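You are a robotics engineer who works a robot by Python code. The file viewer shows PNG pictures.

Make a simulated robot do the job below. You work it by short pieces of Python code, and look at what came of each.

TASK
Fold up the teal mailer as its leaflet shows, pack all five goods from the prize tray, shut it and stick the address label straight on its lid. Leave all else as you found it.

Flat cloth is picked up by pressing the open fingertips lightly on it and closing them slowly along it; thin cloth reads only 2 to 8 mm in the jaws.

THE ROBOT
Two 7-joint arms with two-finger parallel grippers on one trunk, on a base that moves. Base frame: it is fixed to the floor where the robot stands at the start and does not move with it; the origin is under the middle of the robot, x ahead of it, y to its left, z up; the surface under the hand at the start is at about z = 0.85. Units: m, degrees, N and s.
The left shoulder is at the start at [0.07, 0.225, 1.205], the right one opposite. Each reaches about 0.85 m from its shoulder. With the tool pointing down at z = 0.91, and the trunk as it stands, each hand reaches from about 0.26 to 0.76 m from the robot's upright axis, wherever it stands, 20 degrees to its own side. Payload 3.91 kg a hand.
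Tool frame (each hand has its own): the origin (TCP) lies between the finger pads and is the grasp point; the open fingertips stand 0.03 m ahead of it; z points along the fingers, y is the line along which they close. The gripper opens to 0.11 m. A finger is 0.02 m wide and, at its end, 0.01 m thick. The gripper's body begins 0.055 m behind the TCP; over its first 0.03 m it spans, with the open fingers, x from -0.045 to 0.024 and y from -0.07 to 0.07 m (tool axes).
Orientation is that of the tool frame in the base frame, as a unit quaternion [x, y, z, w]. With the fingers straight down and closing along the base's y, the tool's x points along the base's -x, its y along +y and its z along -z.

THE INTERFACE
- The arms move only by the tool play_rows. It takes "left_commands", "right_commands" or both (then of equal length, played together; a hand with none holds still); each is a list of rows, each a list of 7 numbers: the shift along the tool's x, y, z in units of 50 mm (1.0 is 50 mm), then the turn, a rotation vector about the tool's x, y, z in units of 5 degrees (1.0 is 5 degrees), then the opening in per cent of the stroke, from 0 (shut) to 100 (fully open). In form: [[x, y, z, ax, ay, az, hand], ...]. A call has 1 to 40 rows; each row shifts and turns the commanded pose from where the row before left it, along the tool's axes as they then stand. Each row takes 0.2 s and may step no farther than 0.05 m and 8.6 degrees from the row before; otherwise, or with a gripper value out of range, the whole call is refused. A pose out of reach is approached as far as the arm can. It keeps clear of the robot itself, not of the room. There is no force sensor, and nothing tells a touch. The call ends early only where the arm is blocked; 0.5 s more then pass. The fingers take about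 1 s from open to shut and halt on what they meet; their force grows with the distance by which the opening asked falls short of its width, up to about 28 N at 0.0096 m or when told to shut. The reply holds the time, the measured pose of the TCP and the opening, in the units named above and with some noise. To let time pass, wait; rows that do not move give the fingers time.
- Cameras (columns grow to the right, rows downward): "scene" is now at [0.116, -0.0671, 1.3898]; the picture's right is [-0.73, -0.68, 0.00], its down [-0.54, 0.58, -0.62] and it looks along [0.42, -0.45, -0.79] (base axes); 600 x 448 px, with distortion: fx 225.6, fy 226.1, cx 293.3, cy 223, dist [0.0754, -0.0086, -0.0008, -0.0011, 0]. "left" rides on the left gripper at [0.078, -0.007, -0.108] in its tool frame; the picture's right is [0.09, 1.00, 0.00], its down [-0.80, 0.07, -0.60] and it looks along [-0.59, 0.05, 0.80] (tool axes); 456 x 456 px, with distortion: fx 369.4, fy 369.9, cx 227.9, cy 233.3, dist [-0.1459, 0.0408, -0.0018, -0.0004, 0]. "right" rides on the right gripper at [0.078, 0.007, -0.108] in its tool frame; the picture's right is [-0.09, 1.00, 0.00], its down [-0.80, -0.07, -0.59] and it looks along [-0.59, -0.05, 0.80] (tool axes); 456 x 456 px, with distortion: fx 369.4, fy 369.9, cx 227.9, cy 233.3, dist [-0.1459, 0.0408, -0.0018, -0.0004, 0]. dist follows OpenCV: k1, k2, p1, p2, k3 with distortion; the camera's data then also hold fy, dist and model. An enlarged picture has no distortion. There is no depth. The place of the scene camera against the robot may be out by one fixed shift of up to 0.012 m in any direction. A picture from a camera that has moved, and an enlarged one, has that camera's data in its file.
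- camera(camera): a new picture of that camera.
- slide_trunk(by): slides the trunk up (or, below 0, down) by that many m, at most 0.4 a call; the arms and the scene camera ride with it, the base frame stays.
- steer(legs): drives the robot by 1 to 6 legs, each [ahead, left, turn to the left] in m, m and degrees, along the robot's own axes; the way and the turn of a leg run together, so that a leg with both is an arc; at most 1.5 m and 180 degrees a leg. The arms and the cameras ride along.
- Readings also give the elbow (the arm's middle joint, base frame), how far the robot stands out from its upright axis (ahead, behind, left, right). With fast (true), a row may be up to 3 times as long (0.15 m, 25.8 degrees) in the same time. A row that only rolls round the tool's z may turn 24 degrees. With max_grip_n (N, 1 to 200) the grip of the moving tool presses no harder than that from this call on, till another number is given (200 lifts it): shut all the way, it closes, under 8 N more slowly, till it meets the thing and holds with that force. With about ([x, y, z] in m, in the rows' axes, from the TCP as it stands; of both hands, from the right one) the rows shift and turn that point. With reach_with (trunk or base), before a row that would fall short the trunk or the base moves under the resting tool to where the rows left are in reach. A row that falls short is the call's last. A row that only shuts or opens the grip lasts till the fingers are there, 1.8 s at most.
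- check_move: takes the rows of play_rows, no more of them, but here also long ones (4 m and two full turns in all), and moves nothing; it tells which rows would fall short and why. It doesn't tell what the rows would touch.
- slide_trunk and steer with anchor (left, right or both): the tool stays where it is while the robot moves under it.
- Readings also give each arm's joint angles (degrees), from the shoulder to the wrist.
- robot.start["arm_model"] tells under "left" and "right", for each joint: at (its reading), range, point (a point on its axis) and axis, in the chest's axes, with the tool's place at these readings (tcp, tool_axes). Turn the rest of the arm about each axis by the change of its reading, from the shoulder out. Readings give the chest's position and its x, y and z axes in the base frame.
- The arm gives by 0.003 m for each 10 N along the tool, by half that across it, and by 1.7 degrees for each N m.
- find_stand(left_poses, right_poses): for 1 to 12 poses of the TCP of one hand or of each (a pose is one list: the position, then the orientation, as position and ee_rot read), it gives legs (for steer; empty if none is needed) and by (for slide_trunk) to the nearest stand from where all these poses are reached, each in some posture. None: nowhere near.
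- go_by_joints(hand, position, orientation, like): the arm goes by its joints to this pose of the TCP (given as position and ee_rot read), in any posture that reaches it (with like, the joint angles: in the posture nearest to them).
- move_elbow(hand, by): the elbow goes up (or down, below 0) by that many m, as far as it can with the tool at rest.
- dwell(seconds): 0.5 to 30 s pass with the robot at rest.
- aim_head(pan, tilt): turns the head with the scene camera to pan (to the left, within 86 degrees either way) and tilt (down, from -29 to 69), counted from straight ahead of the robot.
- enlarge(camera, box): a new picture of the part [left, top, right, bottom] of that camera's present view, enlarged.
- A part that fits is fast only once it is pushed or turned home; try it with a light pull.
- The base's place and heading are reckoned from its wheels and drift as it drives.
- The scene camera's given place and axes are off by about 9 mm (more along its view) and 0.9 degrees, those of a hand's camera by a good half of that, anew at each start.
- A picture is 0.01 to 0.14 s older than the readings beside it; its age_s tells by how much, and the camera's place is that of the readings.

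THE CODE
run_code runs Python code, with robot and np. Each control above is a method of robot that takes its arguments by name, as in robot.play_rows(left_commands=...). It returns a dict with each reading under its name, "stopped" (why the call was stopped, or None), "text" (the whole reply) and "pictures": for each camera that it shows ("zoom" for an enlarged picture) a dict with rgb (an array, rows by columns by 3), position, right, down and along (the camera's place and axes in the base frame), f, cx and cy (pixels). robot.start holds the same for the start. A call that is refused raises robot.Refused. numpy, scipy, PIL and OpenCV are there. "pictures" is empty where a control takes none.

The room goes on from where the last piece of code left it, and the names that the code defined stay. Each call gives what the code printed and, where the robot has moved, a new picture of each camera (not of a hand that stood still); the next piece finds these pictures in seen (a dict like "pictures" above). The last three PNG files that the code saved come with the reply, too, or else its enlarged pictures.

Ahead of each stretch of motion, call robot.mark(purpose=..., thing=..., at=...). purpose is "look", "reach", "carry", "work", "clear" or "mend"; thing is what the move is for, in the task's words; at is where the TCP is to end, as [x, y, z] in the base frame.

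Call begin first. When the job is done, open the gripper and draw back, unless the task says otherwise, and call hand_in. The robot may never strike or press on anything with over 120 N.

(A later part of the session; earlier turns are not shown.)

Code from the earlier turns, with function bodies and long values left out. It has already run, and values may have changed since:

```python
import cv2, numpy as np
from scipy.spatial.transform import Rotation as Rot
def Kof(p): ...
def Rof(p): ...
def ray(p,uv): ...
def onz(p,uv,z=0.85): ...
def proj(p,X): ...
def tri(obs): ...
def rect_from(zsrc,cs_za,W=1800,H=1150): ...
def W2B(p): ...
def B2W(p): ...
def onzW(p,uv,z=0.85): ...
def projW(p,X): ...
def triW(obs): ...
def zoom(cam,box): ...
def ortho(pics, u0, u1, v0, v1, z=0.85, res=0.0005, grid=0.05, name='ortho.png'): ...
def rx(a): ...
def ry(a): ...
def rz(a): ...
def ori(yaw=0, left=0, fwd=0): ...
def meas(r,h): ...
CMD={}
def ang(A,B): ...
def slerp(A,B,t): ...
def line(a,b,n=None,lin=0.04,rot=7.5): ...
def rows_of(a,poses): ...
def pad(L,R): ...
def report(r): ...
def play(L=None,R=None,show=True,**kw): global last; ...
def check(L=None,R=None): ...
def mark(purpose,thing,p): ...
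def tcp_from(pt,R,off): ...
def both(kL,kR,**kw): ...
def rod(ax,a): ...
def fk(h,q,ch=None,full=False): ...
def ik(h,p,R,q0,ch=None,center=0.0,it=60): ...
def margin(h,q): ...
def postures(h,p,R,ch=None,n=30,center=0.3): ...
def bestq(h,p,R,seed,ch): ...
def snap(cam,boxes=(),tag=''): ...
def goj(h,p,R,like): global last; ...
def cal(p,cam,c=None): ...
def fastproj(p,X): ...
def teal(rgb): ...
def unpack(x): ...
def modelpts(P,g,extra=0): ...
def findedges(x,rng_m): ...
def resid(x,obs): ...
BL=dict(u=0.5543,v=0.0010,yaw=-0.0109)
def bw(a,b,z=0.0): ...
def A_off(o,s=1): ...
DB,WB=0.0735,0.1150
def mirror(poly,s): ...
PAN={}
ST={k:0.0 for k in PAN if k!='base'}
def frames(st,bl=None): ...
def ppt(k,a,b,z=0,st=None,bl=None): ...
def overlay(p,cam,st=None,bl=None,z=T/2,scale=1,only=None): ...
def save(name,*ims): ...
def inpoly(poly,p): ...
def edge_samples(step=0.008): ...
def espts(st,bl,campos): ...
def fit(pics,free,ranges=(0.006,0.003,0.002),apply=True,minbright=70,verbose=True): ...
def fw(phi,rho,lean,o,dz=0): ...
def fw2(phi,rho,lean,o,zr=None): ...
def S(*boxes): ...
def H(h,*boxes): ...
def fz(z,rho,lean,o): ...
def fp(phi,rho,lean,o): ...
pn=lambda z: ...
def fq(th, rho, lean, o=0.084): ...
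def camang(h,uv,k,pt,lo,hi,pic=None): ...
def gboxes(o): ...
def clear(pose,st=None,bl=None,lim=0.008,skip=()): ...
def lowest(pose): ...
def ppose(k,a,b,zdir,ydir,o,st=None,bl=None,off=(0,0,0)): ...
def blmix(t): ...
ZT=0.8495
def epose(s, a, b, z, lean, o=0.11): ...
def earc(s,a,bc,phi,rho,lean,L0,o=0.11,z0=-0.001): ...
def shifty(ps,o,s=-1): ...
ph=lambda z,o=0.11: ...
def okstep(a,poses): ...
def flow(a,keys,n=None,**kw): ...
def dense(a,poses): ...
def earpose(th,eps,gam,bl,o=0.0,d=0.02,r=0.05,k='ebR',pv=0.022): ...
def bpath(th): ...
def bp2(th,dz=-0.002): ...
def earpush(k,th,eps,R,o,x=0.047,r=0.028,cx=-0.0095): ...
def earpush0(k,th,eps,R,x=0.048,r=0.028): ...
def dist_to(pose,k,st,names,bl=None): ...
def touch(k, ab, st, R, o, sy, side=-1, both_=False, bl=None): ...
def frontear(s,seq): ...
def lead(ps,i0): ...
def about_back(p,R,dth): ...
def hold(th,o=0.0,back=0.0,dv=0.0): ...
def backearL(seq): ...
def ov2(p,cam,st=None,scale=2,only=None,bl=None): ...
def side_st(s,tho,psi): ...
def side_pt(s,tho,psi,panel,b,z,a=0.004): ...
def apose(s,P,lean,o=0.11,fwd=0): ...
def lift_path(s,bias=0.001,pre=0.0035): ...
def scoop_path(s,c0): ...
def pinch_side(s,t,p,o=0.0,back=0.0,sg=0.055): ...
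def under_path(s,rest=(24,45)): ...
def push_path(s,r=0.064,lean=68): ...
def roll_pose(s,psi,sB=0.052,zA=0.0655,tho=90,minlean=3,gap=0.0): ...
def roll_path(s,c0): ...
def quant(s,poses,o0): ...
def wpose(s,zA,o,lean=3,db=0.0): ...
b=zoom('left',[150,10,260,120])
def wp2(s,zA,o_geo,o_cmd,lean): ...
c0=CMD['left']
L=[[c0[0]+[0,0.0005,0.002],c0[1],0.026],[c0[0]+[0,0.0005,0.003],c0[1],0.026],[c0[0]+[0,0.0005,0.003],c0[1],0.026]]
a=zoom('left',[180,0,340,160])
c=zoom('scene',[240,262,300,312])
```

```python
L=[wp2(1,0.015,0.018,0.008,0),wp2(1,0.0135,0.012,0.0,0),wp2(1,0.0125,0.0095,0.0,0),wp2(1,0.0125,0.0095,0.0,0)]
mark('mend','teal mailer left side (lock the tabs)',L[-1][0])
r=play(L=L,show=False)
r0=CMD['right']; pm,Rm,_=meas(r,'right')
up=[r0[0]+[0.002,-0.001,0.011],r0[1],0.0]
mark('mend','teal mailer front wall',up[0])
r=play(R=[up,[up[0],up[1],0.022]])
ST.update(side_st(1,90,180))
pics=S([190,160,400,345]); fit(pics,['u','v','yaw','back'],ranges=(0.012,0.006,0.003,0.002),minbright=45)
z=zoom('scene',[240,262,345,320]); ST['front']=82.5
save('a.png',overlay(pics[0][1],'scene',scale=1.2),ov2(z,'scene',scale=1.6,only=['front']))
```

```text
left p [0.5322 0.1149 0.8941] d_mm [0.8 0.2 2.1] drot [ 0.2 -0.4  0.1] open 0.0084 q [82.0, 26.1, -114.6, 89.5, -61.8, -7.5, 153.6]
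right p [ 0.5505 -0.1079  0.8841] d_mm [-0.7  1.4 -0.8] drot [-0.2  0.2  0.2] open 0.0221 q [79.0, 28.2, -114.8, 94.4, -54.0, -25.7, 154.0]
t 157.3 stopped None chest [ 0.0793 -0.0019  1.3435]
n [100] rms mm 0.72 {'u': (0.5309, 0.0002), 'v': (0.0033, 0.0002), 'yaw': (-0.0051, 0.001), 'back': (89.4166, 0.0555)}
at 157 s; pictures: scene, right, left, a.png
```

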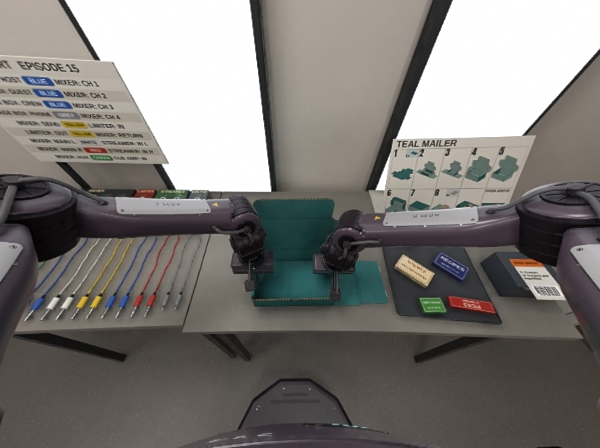

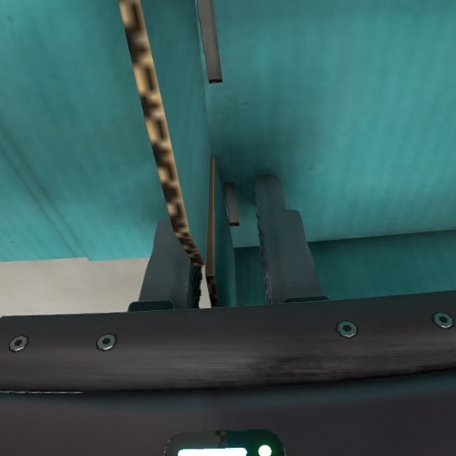

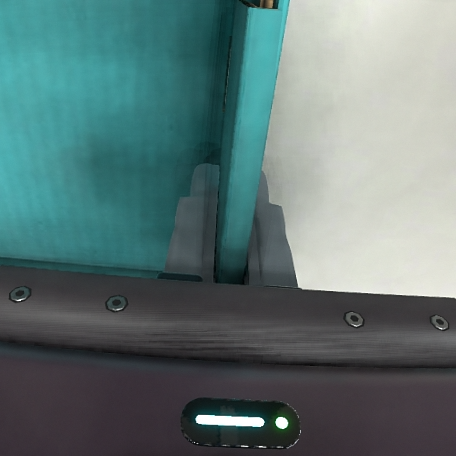

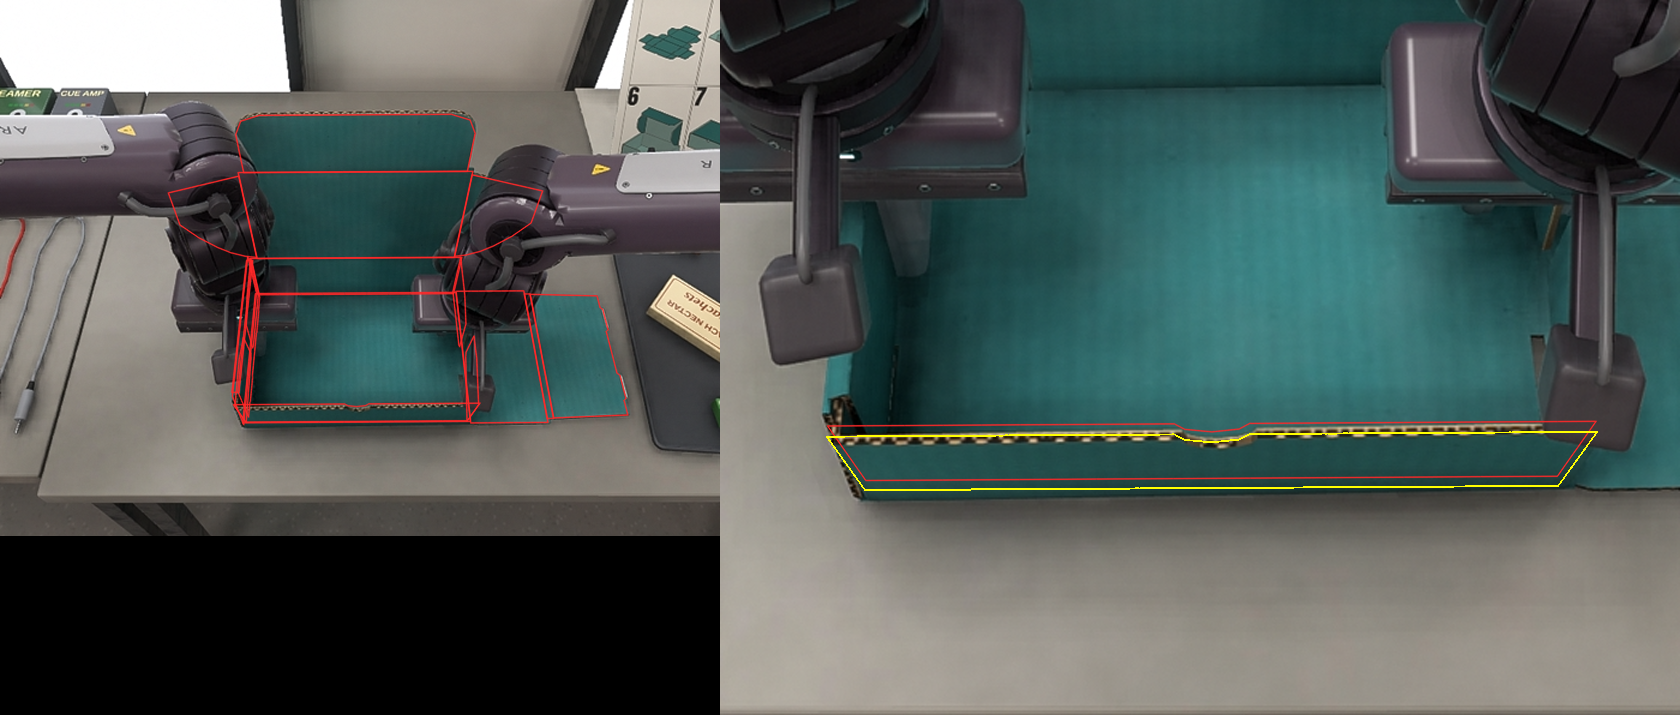

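```python
BL.update(u=0.5287,v=0.003,yaw=0.004); YW=np.degrees(BL['yaw']); ST.update(front=82.3,ebR=86,efR=86)
def fpinch(th,o,back=0.0,b=-0.045): return ppose('front',-DB-0.066-back,b,(1,0,0),(0,0,-1),o,st={**ST,'front':th})
r0=CMD['right']
k=[[r0[0]-r0[1][:,2]*0.05+[0,-0.002,0],r0[1],0.024],[r0[0]-r0[1][:,2]*0.092+[0,-0.002,0],slerp(r0[1],fpinch(82.3,0)[1],0.06),0.026],fpinch(82.3,0.026,0.062),fpinch(82.3,0.024,0.0)]
R=flow(r0,k,rot=8.2)
for ps in R:
    t=clear(ps,lim=0.005)
    if t: print(np.round(ps[0],3),t)
R2=[fpinch(82.3,0.0),fpinch(82.3,0.0),fpinch(84.5,0.0),fpinch(87.5,0.0),fpinch(90,0.0),fpinch(90,0.0)]
c=check(R=R+R2)
mark('mend','teal mailer front wall',R2[-1][0])
if 'short' not in c['text']:
    r=play(R=R,show=False); r=play(R=R2)
ST['front']=88
z=zoom('scene',[240,262,345,320]); a=zoom('left',[180,0,340,160])
save('a.png',ov2(z,'scene',scale=1.6,only=['front']),a['rgb'])
```

```text
every row is in reach
left p [0.5343 0.1143 0.8943] d_mm [ 2.9 -0.4  2.3] drot [0.1 0.1 0.7] open 0.0084 q [80.9, 25.3, -114.8, 87.1, -61.1, -6.8, 152.8]
right p [ 0.4524 -0.0425  0.9188] d_mm [-3.  -0.2  1.8] drot [ 0.3 -1.8  0.5] open 0.0046 q [87.1, 15.7, -120.5, 102.8, -59.5, -11.4, 84.6]
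t 163.4 stopped None chest [ 0.0794 -0.0022  1.3535]
at 163 s; pictures: scene, right, a.png
```

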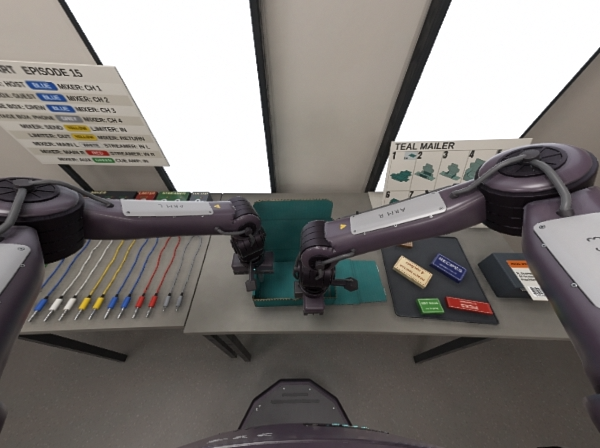

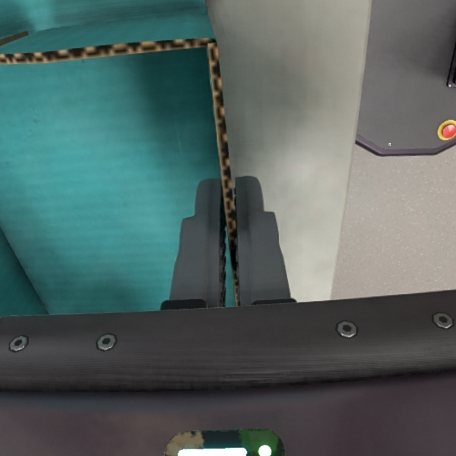

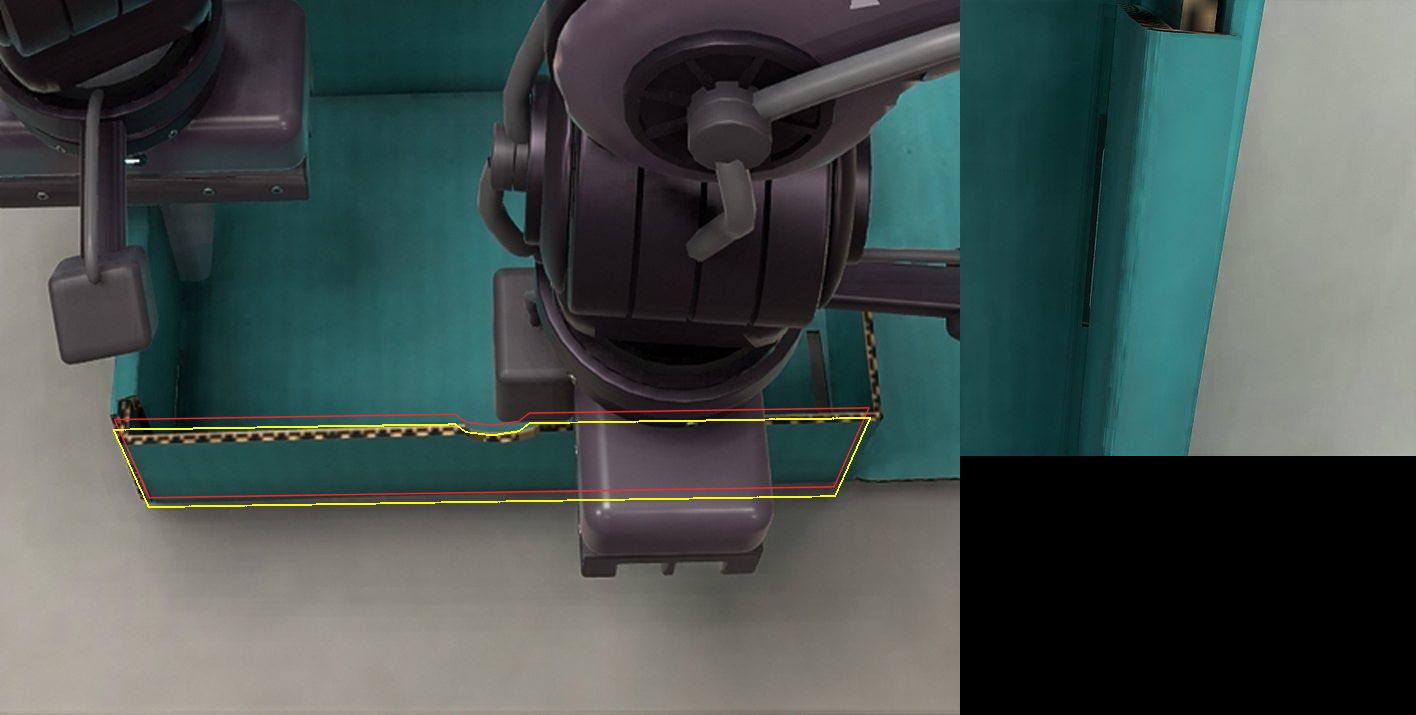

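```python
c0=CMD['left']
mark('mend','teal mailer left side (lock the tabs)',c0[0])
r=play(L=[c0]*3,max_grip_n=10)
z=zoom('scene',[240,262,345,320]); a=zoom('left',[180,0,340,160])
save('a.png',ov2(z,'scene',scale=1.6,only=['front']),a['rgb'])
```

```text
left p [0.5343 0.1143 0.8943] d_mm [ 2.9 -0.4  2.3] drot [0.2 0.2 0.5] open 0.0087 q [80.9, 25.2, -114.8, 87.1, -61.1, -6.8, 152.8]
right p [ 0.4526 -0.0425  0.9188] d_mm [-2.8 -0.2  1.8] drot [ 0.3 -1.7  0.6] open 0.0046 q [87.1, 15.8, -120.4, 102.7, -59.5, -11.2, 84.5]
t 164.1 stopped None chest [ 0.0795 -0.0019  1.3535]
at 164 s; pictures: scene, a.png
```

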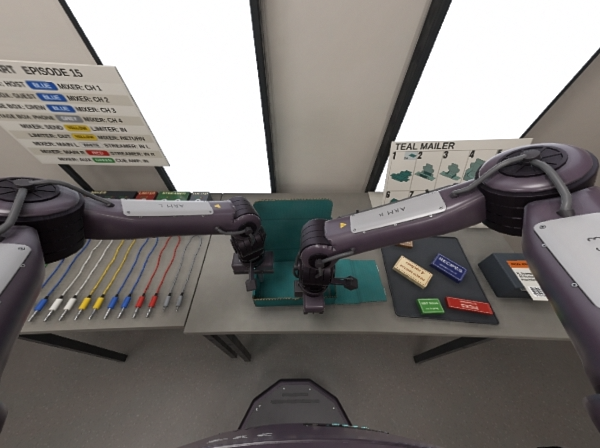

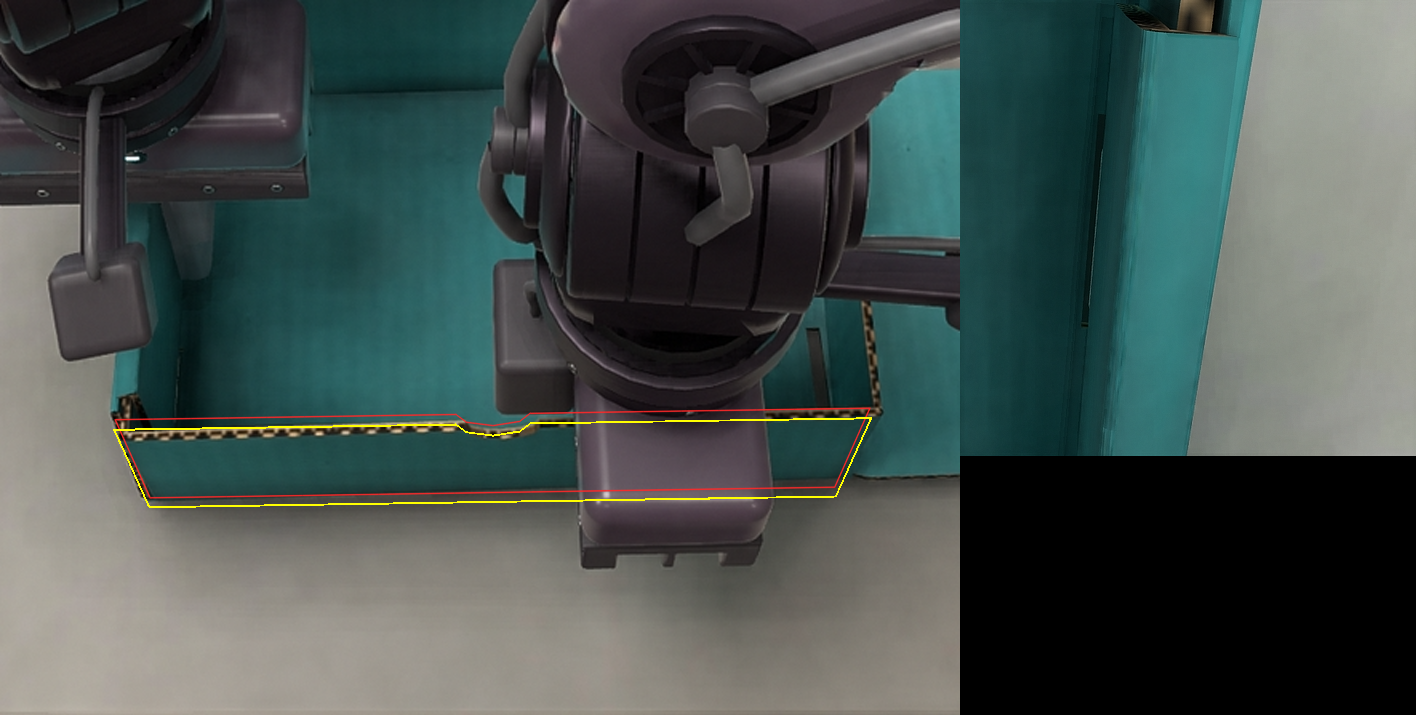

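```python
def devi(r,h):
    p,R,o=meas(r,h); return np.round((p-CMD[h][0])*1000,1),np.round(np.degrees(Rot.from_matrix(R@CMD[h][1].T).as_rotvec()),1),o
BLk=dict(BL)
for o in (0.013,0.018,0.024):
    p=wp2(1,0.0145,o,o,0); p[0]=p[0]+[0.002,0,0]
    r=play(L=[p,p],show=False); d=devi(r,'right'); print(o,devi(r,'left'),d)
    if d[2]<0.0032 and abs(d[1][1])<0.9: break
pics=S([190,160,400,345]); fit(pics,['u','v','yaw','back'],ranges=(0.02,0.01,0.005,0.003,0.002),minbright=45)
z=zoom('scene',[240,262,345,320]); a=zoom('left',[180,0,340,160])
save('a.png',ov2(z,'scene',scale=1.6,only=['front']),a['rgb']); save('b.png',overlay(pics[0][1],'scene',scale=1.5))
```

```text
0.013 (array([-0.6, -1. ,  0.8]), array([ 0. , -0.1, -0.2]), 0.0132) (array([-1.7,  1.1, -0.5]), array([ 0.4, -0.1,  0.1]), 0.0024)
n [105] rms mm 0.53 {'u': (0.5302, 0.0002), 'v': (0.0027, 0.0002), 'yaw': (-0.0007, 0.0009), 'back': (83.0895, 0.0586)}
at 166 s; pictures: scene, left, a.png, b.png
```

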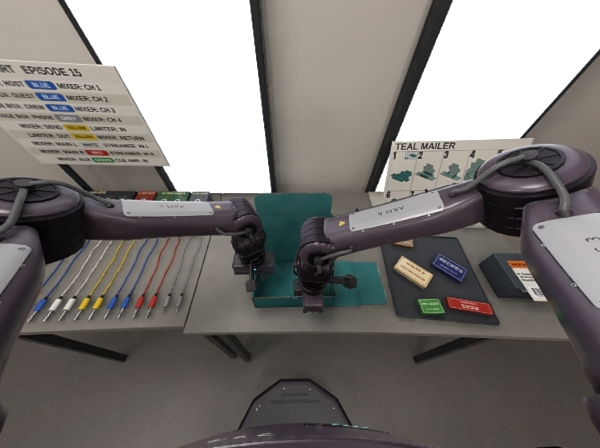

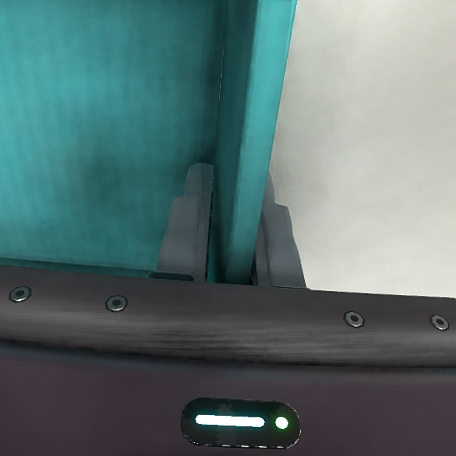

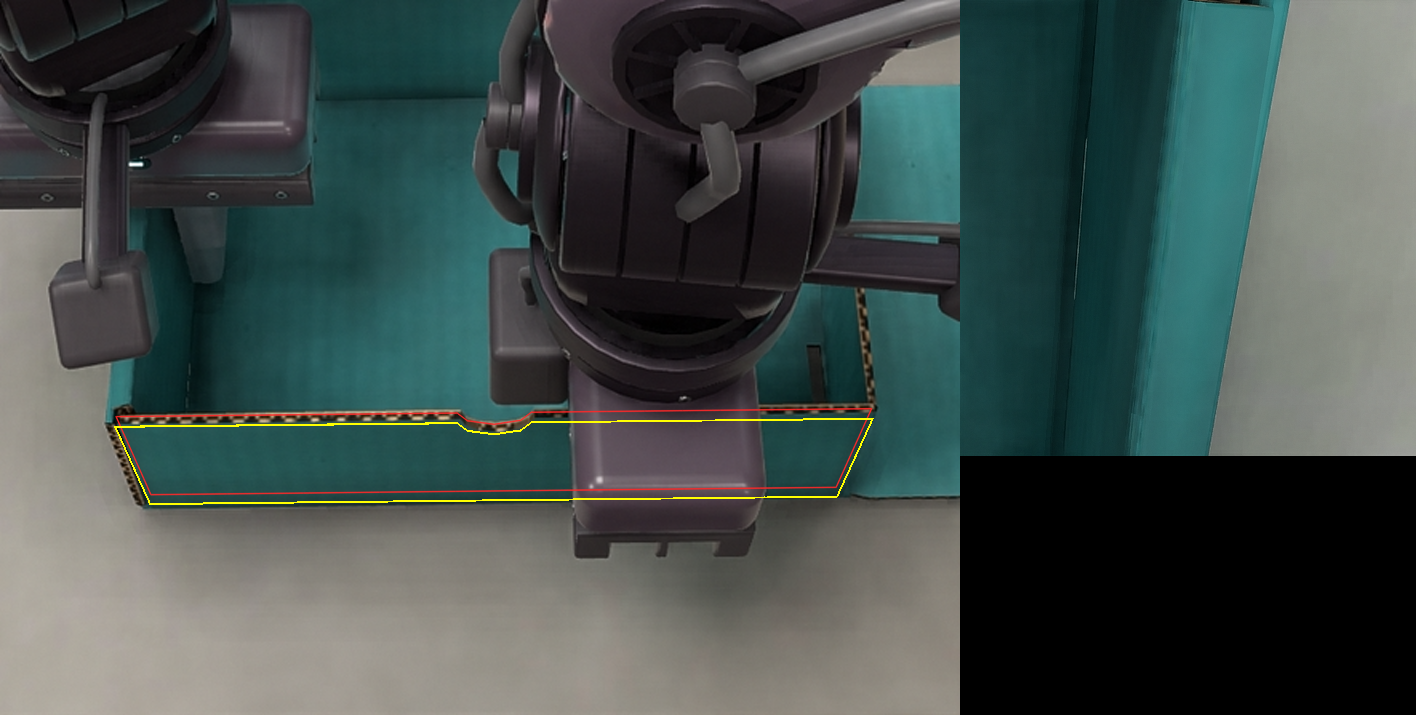

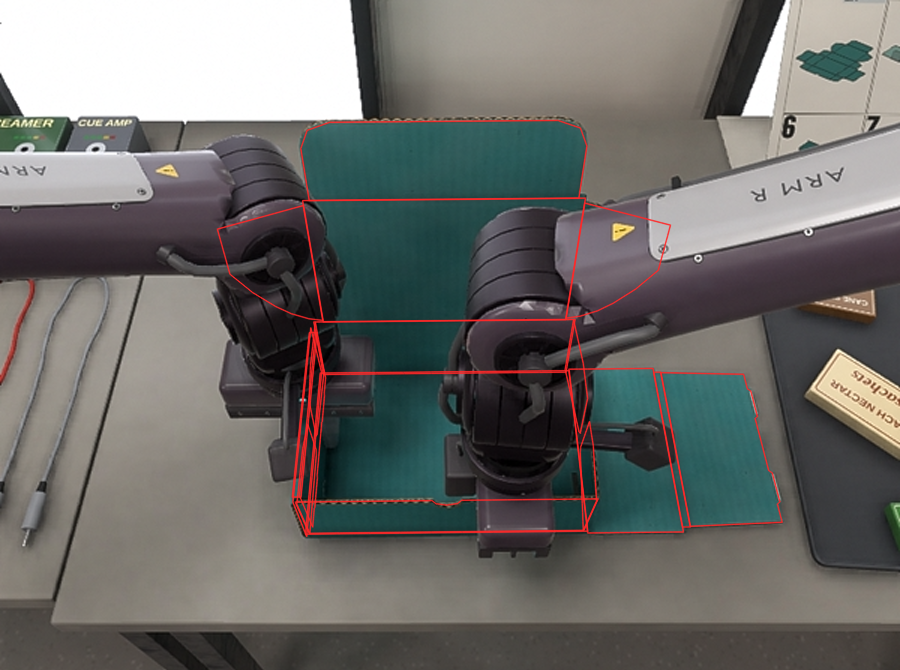

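```python
import inspect
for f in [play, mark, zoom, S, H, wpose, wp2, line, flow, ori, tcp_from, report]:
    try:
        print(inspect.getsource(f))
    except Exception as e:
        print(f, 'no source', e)
print(ST, BL)
print(CMD)
```

```text
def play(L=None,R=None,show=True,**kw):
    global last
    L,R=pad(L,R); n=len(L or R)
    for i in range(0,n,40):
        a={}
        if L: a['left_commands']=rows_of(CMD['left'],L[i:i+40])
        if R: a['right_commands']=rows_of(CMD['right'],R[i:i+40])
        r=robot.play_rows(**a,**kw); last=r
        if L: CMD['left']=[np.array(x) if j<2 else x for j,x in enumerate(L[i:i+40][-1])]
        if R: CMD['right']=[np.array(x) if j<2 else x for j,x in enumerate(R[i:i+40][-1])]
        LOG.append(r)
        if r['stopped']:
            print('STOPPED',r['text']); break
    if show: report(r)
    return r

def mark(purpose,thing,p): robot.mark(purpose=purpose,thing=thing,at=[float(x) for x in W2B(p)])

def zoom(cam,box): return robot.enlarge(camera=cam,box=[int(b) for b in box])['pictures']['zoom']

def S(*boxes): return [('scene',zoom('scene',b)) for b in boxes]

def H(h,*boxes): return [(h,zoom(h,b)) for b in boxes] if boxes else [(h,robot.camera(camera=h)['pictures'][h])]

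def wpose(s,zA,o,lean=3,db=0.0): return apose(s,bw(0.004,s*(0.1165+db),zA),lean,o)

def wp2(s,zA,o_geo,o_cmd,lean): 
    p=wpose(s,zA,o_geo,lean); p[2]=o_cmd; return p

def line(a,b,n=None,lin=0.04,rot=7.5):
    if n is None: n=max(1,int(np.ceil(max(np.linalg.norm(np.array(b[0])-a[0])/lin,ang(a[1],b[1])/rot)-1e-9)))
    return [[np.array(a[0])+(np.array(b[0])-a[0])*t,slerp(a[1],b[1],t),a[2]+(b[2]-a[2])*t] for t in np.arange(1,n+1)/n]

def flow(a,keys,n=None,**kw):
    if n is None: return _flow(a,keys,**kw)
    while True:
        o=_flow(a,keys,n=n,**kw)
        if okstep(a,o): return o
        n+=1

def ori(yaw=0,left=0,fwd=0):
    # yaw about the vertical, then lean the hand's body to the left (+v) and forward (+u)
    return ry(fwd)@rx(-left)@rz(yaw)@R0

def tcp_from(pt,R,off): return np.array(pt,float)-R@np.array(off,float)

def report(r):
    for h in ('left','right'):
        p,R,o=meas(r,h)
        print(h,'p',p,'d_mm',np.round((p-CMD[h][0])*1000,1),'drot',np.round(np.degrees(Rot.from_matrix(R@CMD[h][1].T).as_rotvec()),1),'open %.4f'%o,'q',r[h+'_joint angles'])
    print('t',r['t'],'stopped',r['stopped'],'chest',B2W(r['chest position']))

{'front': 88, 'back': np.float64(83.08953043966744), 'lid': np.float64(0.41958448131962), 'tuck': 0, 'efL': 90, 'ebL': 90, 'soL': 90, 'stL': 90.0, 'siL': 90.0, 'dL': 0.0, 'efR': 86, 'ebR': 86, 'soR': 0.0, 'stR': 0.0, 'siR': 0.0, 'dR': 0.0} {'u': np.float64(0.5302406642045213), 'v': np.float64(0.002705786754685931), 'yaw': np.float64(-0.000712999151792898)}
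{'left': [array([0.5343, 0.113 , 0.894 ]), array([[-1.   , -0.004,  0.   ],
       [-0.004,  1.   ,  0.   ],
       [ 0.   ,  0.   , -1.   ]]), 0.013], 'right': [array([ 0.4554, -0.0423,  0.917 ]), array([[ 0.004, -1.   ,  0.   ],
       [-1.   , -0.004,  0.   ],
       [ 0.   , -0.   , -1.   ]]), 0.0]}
at 166 s; pictures: none, as the robot has not moved
```

```python
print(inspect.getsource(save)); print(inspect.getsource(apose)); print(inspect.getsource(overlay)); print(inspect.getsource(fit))
a=S([190,160,400,345])+H('left')+H('right')
save('a',a[0][1]['rgb'])
save('b',a[1][1]['rgb'],a[2][1]['rgb'])
```

```text
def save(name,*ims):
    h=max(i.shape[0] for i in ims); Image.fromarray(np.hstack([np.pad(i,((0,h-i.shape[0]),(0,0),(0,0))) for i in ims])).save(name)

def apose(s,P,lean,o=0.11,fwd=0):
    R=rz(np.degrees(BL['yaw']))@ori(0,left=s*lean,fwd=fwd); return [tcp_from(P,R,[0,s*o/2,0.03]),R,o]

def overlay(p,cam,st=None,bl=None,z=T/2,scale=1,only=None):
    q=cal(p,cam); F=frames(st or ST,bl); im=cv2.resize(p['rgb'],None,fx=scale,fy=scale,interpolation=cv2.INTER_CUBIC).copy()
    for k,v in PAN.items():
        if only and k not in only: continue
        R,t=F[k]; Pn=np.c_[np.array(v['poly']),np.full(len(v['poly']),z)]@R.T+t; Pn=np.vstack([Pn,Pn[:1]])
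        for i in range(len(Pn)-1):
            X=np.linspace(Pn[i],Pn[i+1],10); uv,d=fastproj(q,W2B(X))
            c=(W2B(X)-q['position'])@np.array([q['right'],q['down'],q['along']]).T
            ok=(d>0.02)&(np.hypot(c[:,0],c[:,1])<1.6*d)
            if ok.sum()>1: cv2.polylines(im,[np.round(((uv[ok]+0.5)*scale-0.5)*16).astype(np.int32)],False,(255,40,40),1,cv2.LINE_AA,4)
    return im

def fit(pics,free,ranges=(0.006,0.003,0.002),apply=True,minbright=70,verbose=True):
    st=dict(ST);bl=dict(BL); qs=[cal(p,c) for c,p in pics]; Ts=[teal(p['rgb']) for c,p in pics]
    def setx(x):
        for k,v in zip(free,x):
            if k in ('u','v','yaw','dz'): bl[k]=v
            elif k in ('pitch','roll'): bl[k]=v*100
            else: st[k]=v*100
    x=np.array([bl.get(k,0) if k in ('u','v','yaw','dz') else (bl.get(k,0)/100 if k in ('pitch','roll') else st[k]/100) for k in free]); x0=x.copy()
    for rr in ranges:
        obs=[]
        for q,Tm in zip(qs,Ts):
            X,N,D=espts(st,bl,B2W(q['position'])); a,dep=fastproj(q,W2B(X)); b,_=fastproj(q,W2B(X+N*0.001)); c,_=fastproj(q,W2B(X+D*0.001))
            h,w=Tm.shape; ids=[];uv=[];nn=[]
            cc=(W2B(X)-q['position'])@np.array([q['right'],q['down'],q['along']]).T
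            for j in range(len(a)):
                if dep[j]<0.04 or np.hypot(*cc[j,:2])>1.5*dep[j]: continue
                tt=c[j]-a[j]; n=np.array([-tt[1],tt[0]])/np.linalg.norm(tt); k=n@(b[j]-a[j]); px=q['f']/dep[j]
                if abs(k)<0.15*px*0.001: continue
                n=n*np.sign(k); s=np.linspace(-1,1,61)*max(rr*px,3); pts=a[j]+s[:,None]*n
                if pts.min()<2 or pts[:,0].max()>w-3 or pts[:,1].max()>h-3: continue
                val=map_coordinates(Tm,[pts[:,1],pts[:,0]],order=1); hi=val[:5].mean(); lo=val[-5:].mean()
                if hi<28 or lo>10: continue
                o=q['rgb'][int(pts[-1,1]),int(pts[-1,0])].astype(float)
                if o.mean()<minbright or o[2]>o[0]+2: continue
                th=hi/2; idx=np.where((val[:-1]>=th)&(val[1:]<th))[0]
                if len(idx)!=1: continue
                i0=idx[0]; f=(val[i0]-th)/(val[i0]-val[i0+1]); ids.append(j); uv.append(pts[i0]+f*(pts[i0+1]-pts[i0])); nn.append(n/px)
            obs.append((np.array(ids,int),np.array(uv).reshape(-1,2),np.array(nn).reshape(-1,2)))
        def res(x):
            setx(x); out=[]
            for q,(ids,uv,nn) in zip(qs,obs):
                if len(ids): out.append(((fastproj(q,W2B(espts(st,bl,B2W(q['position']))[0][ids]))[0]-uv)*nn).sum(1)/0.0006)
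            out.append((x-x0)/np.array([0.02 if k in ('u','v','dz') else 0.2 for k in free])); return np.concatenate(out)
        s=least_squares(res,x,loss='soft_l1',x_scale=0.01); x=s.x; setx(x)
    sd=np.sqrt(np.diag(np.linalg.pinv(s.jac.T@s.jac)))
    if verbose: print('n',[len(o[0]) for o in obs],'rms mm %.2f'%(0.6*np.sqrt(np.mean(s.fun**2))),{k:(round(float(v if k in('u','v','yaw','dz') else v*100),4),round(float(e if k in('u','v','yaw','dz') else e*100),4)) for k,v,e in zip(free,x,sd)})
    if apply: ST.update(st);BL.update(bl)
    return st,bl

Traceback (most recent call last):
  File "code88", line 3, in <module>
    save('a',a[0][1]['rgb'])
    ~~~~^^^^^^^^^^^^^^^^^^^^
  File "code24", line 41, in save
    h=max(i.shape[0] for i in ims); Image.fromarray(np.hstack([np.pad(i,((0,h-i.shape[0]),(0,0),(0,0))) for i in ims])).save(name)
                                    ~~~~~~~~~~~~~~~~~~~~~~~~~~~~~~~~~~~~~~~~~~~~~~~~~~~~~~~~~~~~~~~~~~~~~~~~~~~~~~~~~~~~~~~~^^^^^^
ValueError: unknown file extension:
at 166 s; pictures: 355_zoom.png
```

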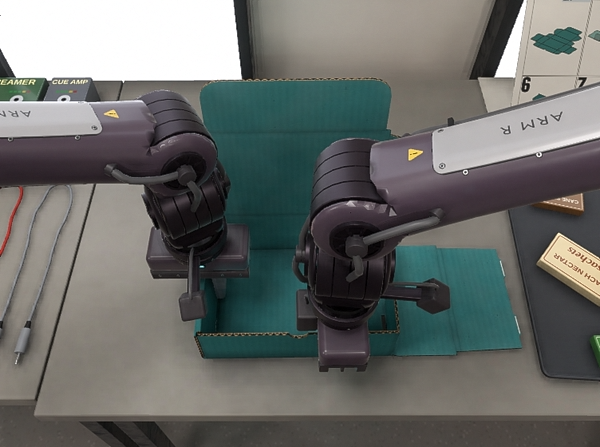

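```python
save('b.png',cv2.resize(a[1][1]['rgb'],None,fx=2,fy=2,interpolation=cv2.INTER_CUBIC),cv2.resize(a[2][1]['rgb'],None,fx=2,fy=2,interpolation=cv2.INTER_CUBIC))
```

```text
at 166 s; pictures: b.png
```

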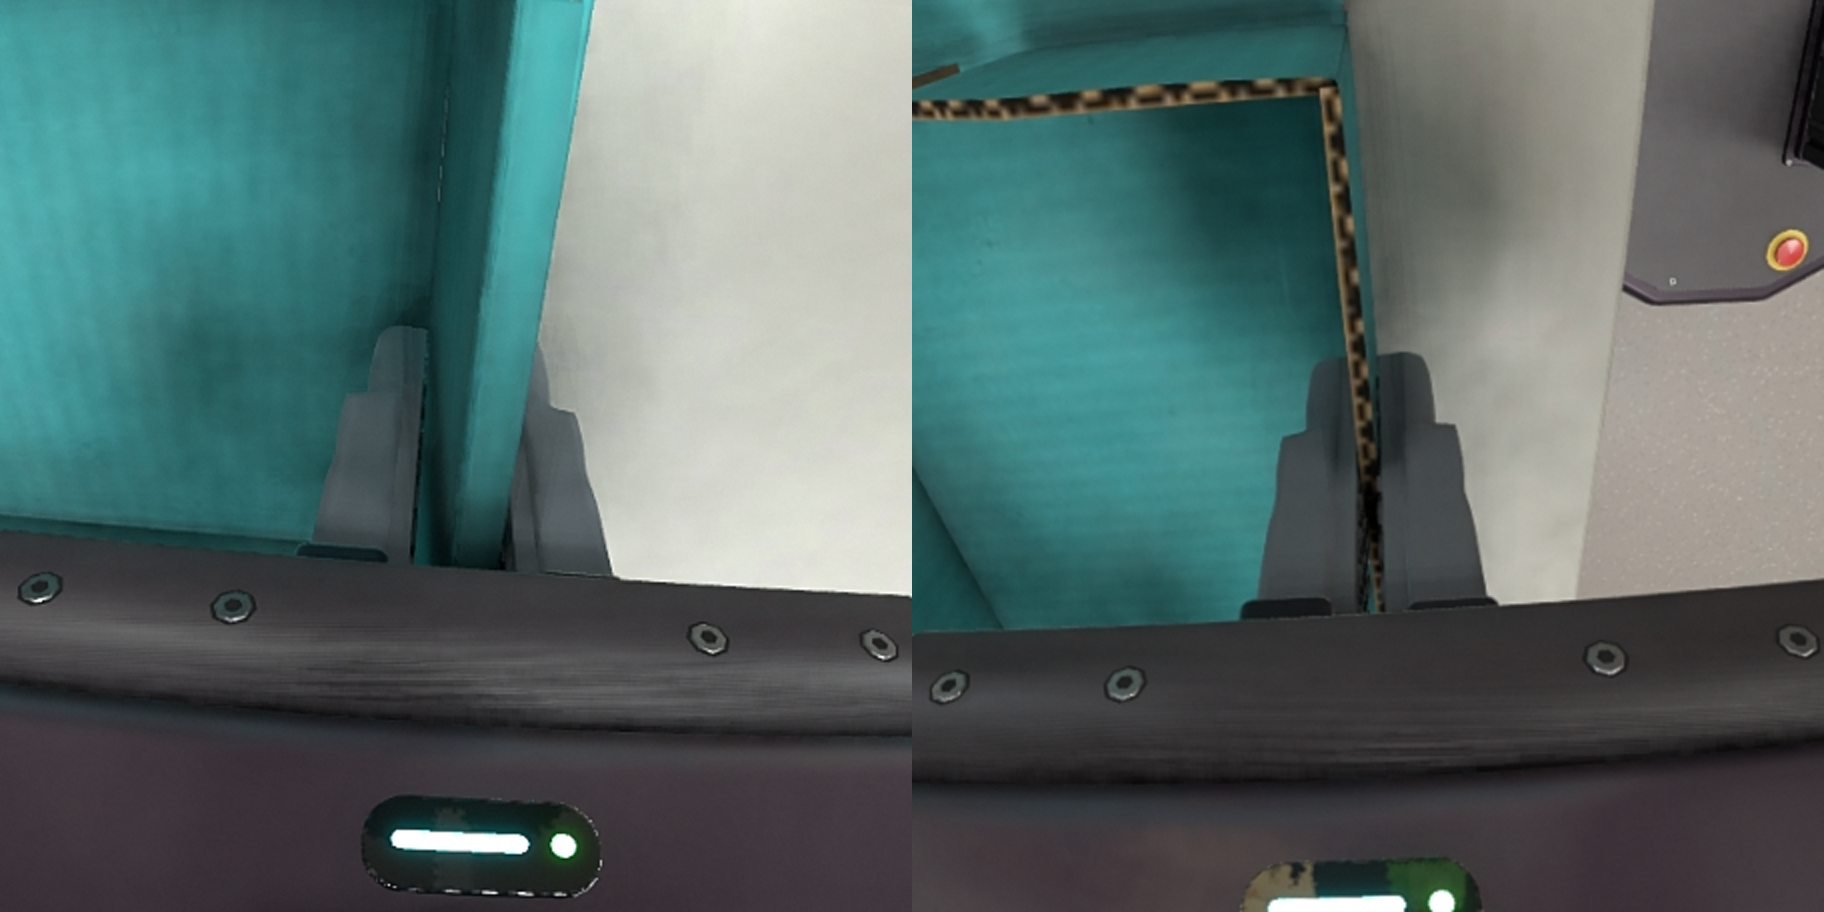

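```python
z=H('left',[170,20,290,140],[150,0,330,180])
save('b.png',z[0][1]['rgb'],overlay(z[1][1],'left'))
print(PAN['siL'],PAN['stL'],PAN['soL'],PAN['ebL'],PAN['efL'])
```

```text
{'par': 'stL', 'h': ((0, 0.1995), (1, 0)), 'poly': [(-0.0705, 0.1995), (-0.068, 0.2755), (-0.053, 0.2755), (-0.051, 0.278), (-0.026, 0.278), (-0.024, 0.2755), (0.024, 0.2755), (0.026, 0.278), (0.051, 0.278), (0.053, 0.2755), (0.068, 0.2755), (0.0705, 0.1995)]} {'par': 'soL', 'h': ((0, 0.193), (1, 0)), 'poly': [(-0.071, 0.193), (-0.071, 0.1995), (0.071, 0.1995), (0.071, 0.193)]} {'par': 'base', 'h': ((0, 0.115), (1, 0)), 'poly': [(-0.075, 0.115), (-0.075, 0.193), (0.075, 0.193), (0.075, 0.115)]} {'par': 'back', 'h': ((0, 0.1122), (1, 0)), 'poly': [(0.0765, 0.1122), (0.0765, 0.178), (0.08, 0.1815), (0.133, 0.1815), (0.146, 0.156), (0.1488, 0.1122)]} {'par': 'front', 'h': ((0, 0.1122), (1, 0)), 'poly': [(-0.0765, 0.1122), (-0.0765, 0.178), (-0.08, 0.1816), (-0.134, 0.1816), (-0.147, 0.156), (-0.1498, 0.1122)]}
at 166 s; pictures: b.png
```

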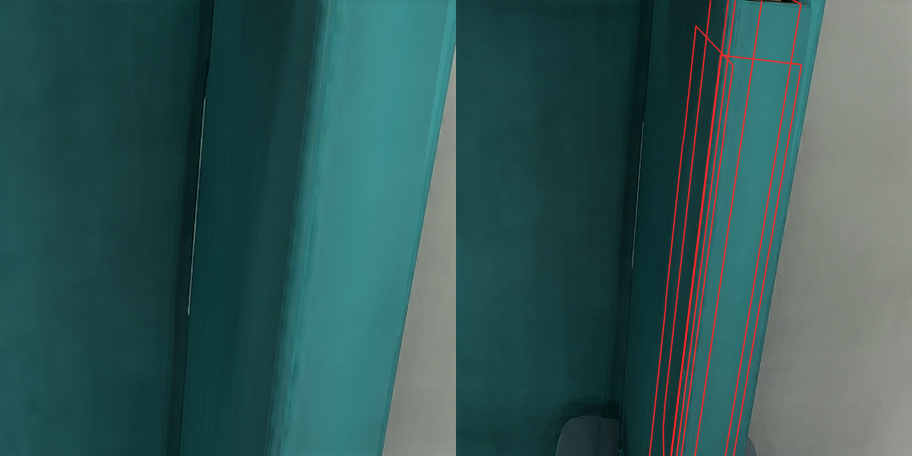

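```python
c=CMD['left']
p0=c[0].copy(); R=c[1]
print('tips z',p0[2]-0.03-ZT, 'b',p0[1]-BL['v'])
sq=[p0.copy(),R,0.0]
dn=[p0+np.array([0,0,-0.016]),R,0.0]
mark('work','left side wall of the mailer: press tabs into slots',dn[0])
path=[sq]+line(sq,dn,n=4)+[dn]
r=play(L=path,max_grip_n=10)
z=H('left',[150,0,330,180])
save('b.png',overlay(z[0][1],'left'),z[0][1]['rgb'])
```

```text
tips z 0.014499999999999957 b 0.11030933320382078
left p [0.5353 0.1135 0.8877] d_mm [1.1 0.4 9.7] drot [ 0.1 -0.1  0.1] open 0.0091 q [79.8, 24.5, -114.9, 85.6, -60.4, -7.4, 151.3]
right p [ 0.4539 -0.042   0.9164] d_mm [-1.5  0.3 -0.6] drot [ 0.4 -0.1 -0. ] open 0.0024 q [86.7, 15.7, -120.1, 101.0, -59.6, -8.8, 83.7]
t 167.8 stopped None chest [0.0778 0.     1.3536]
at 168 s; pictures: scene, left, b.png
```

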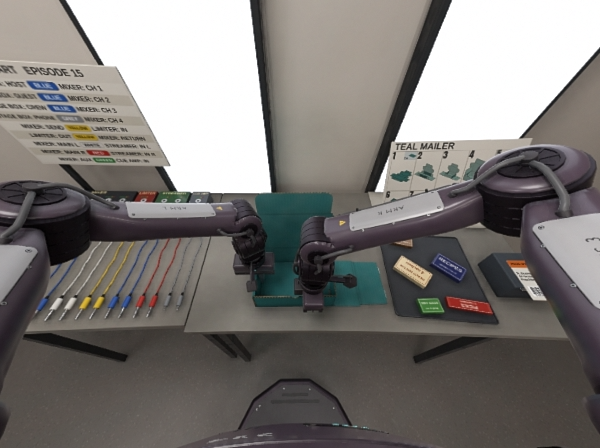

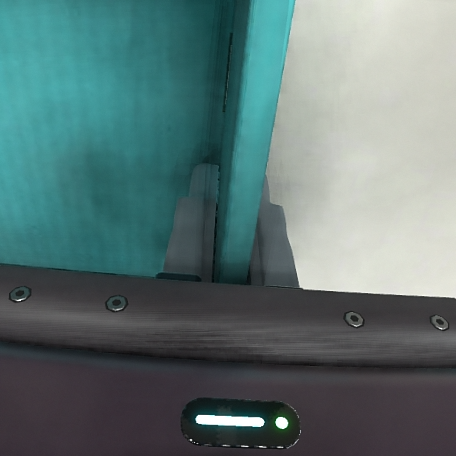

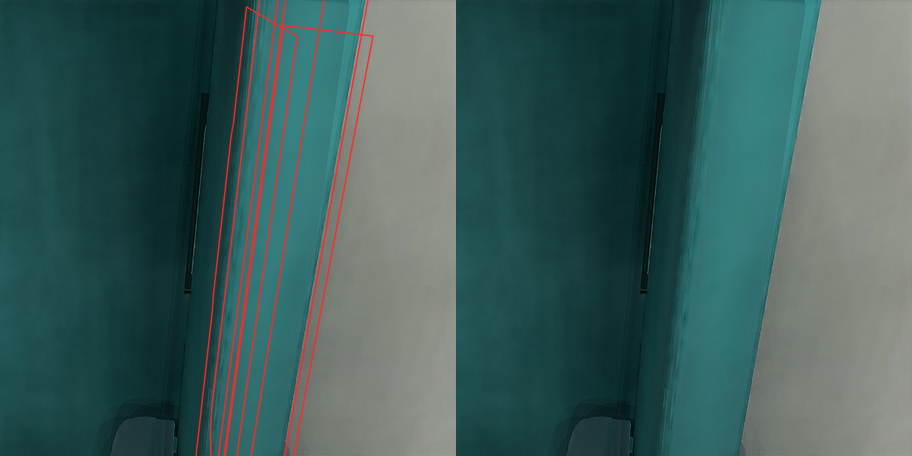

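```python
z=H('left',[200,75,260,135],[200,15,260,75])
ims=[np.clip(cv2.resize(q[1]['rgb'],None,fx=2,fy=2,interpolation=cv2.INTER_CUBIC).astype(float)*2,0,255).astype(np.uint8) for q in z]
save('b.png',*ims)
```

```text
at 168 s; pictures: b.png
```

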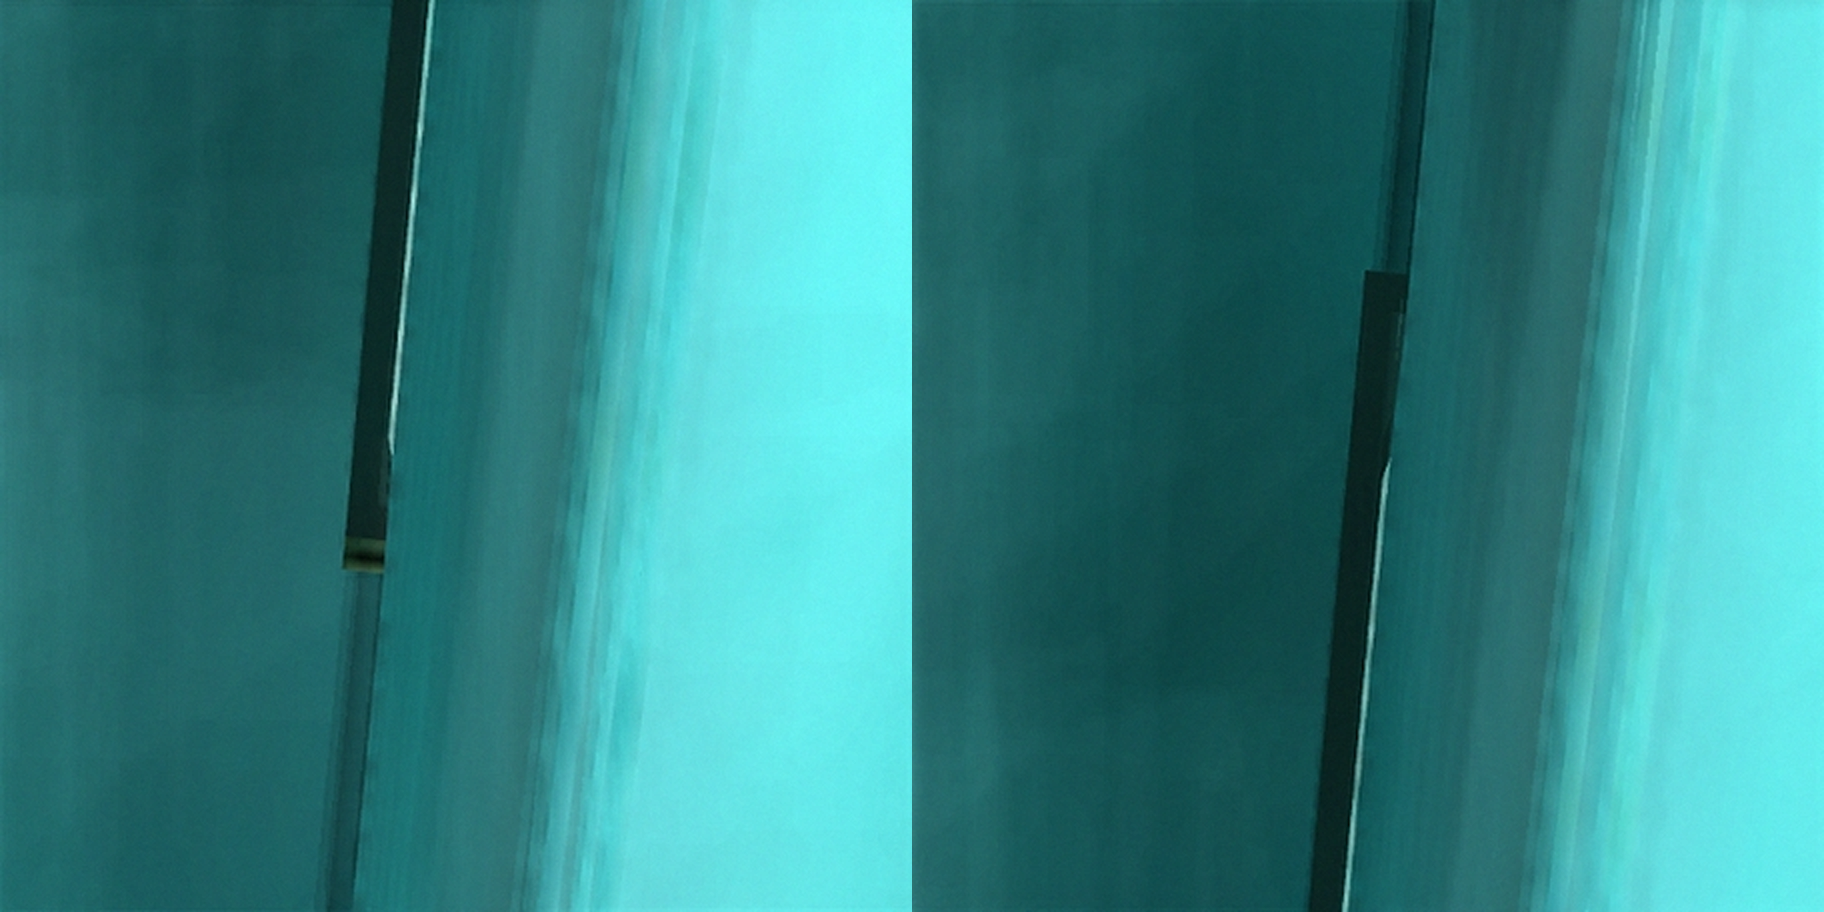

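```python
c=CMD['left']
p1=c[0].copy(); p1[2]=ZT+0.03+0.0045
mark('work','left side wall of the mailer: check latch',p1)
e=[p1,c[1],0.017]
r=play(L=[e,e,e])
z=H('left',[150,0,330,180],[200,75,260,135])
save('b.png',z[0][1]['rgb'],np.clip(z[1][1]['rgb'].astype(float)*2,0,255).astype(np.uint8))
```

```text
left p [0.5339 0.1129 0.8825] d_mm [-0.3 -0.1 -1.5] drot [ 0.1 -0.1  0.1] open 0.0172 q [79.5, 24.8, -114.9, 86.2, -60.0, -8.0, 151.6]
right p [ 0.4539 -0.0402  0.9159] d_mm [-1.5  2.1 -1.1] drot [ 0.4 -0.1  0.1] open 0.0024 q [86.9, 15.6, -120.0, 101.4, -59.7, -9.1, 84.1]
t 169.0 stopped None chest [ 0.0815 -0.0009  1.3523]
at 169 s; pictures: scene, left, b.png
```

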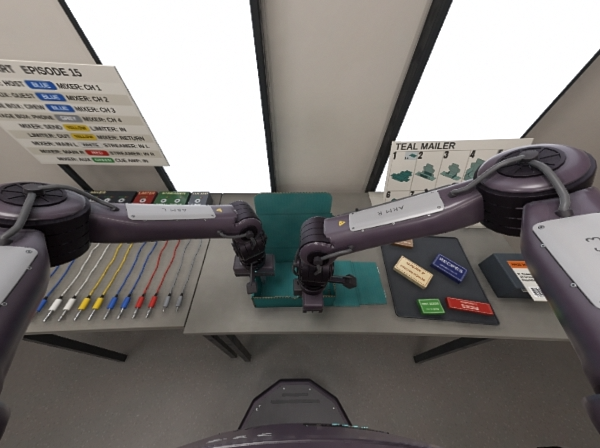

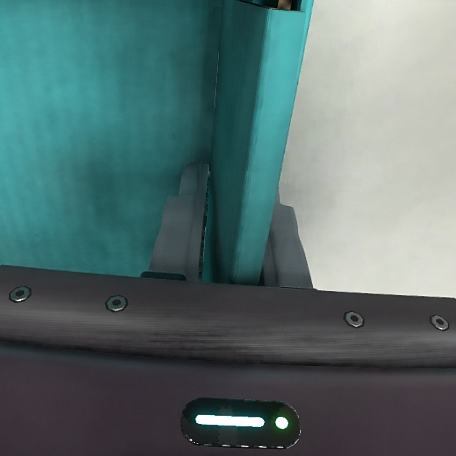

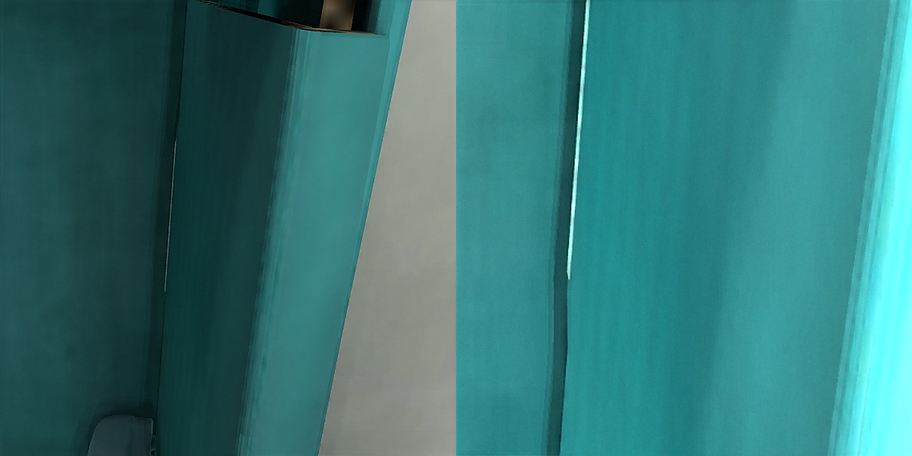

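```python
z=H('left',[210,0,330,120])+S([240,245,310,315],[345,250,405,310])
ims=[np.clip(cv2.resize(q[1]['rgb'],None,fx=1.5,fy=1.5,interpolation=cv2.INTER_CUBIC).astype(float)*g,0,255).astype(np.uint8) for q,g in zip(z,(1.6,1.5,1.2))]
save('b.png',*ims)
```

```text
at 169 s; pictures: none, as the robot has not moved
```

```python
save('c1.png',*ims); print([i.shape for i in ims])
```

```text
[(684, 684, 3), (670, 900, 3), (670, 900, 3)]
at 169 s; pictures: none, as the robot has not moved
```

```python
import os
print(os.getcwd(), [(f,os.path.getsize(f)) for f in os.listdir('.') if f in ('b.png','c1.png')])
save('c2.png',ims[0]); save('c3.png',ims[1]); save('c4.png',ims[2])
```

```text
/workdir/runs/start0 [('c1.png', 1715486), ('b.png', 1715486)]
at 169 s; pictures: c2.png, c3.png, c4.png
```

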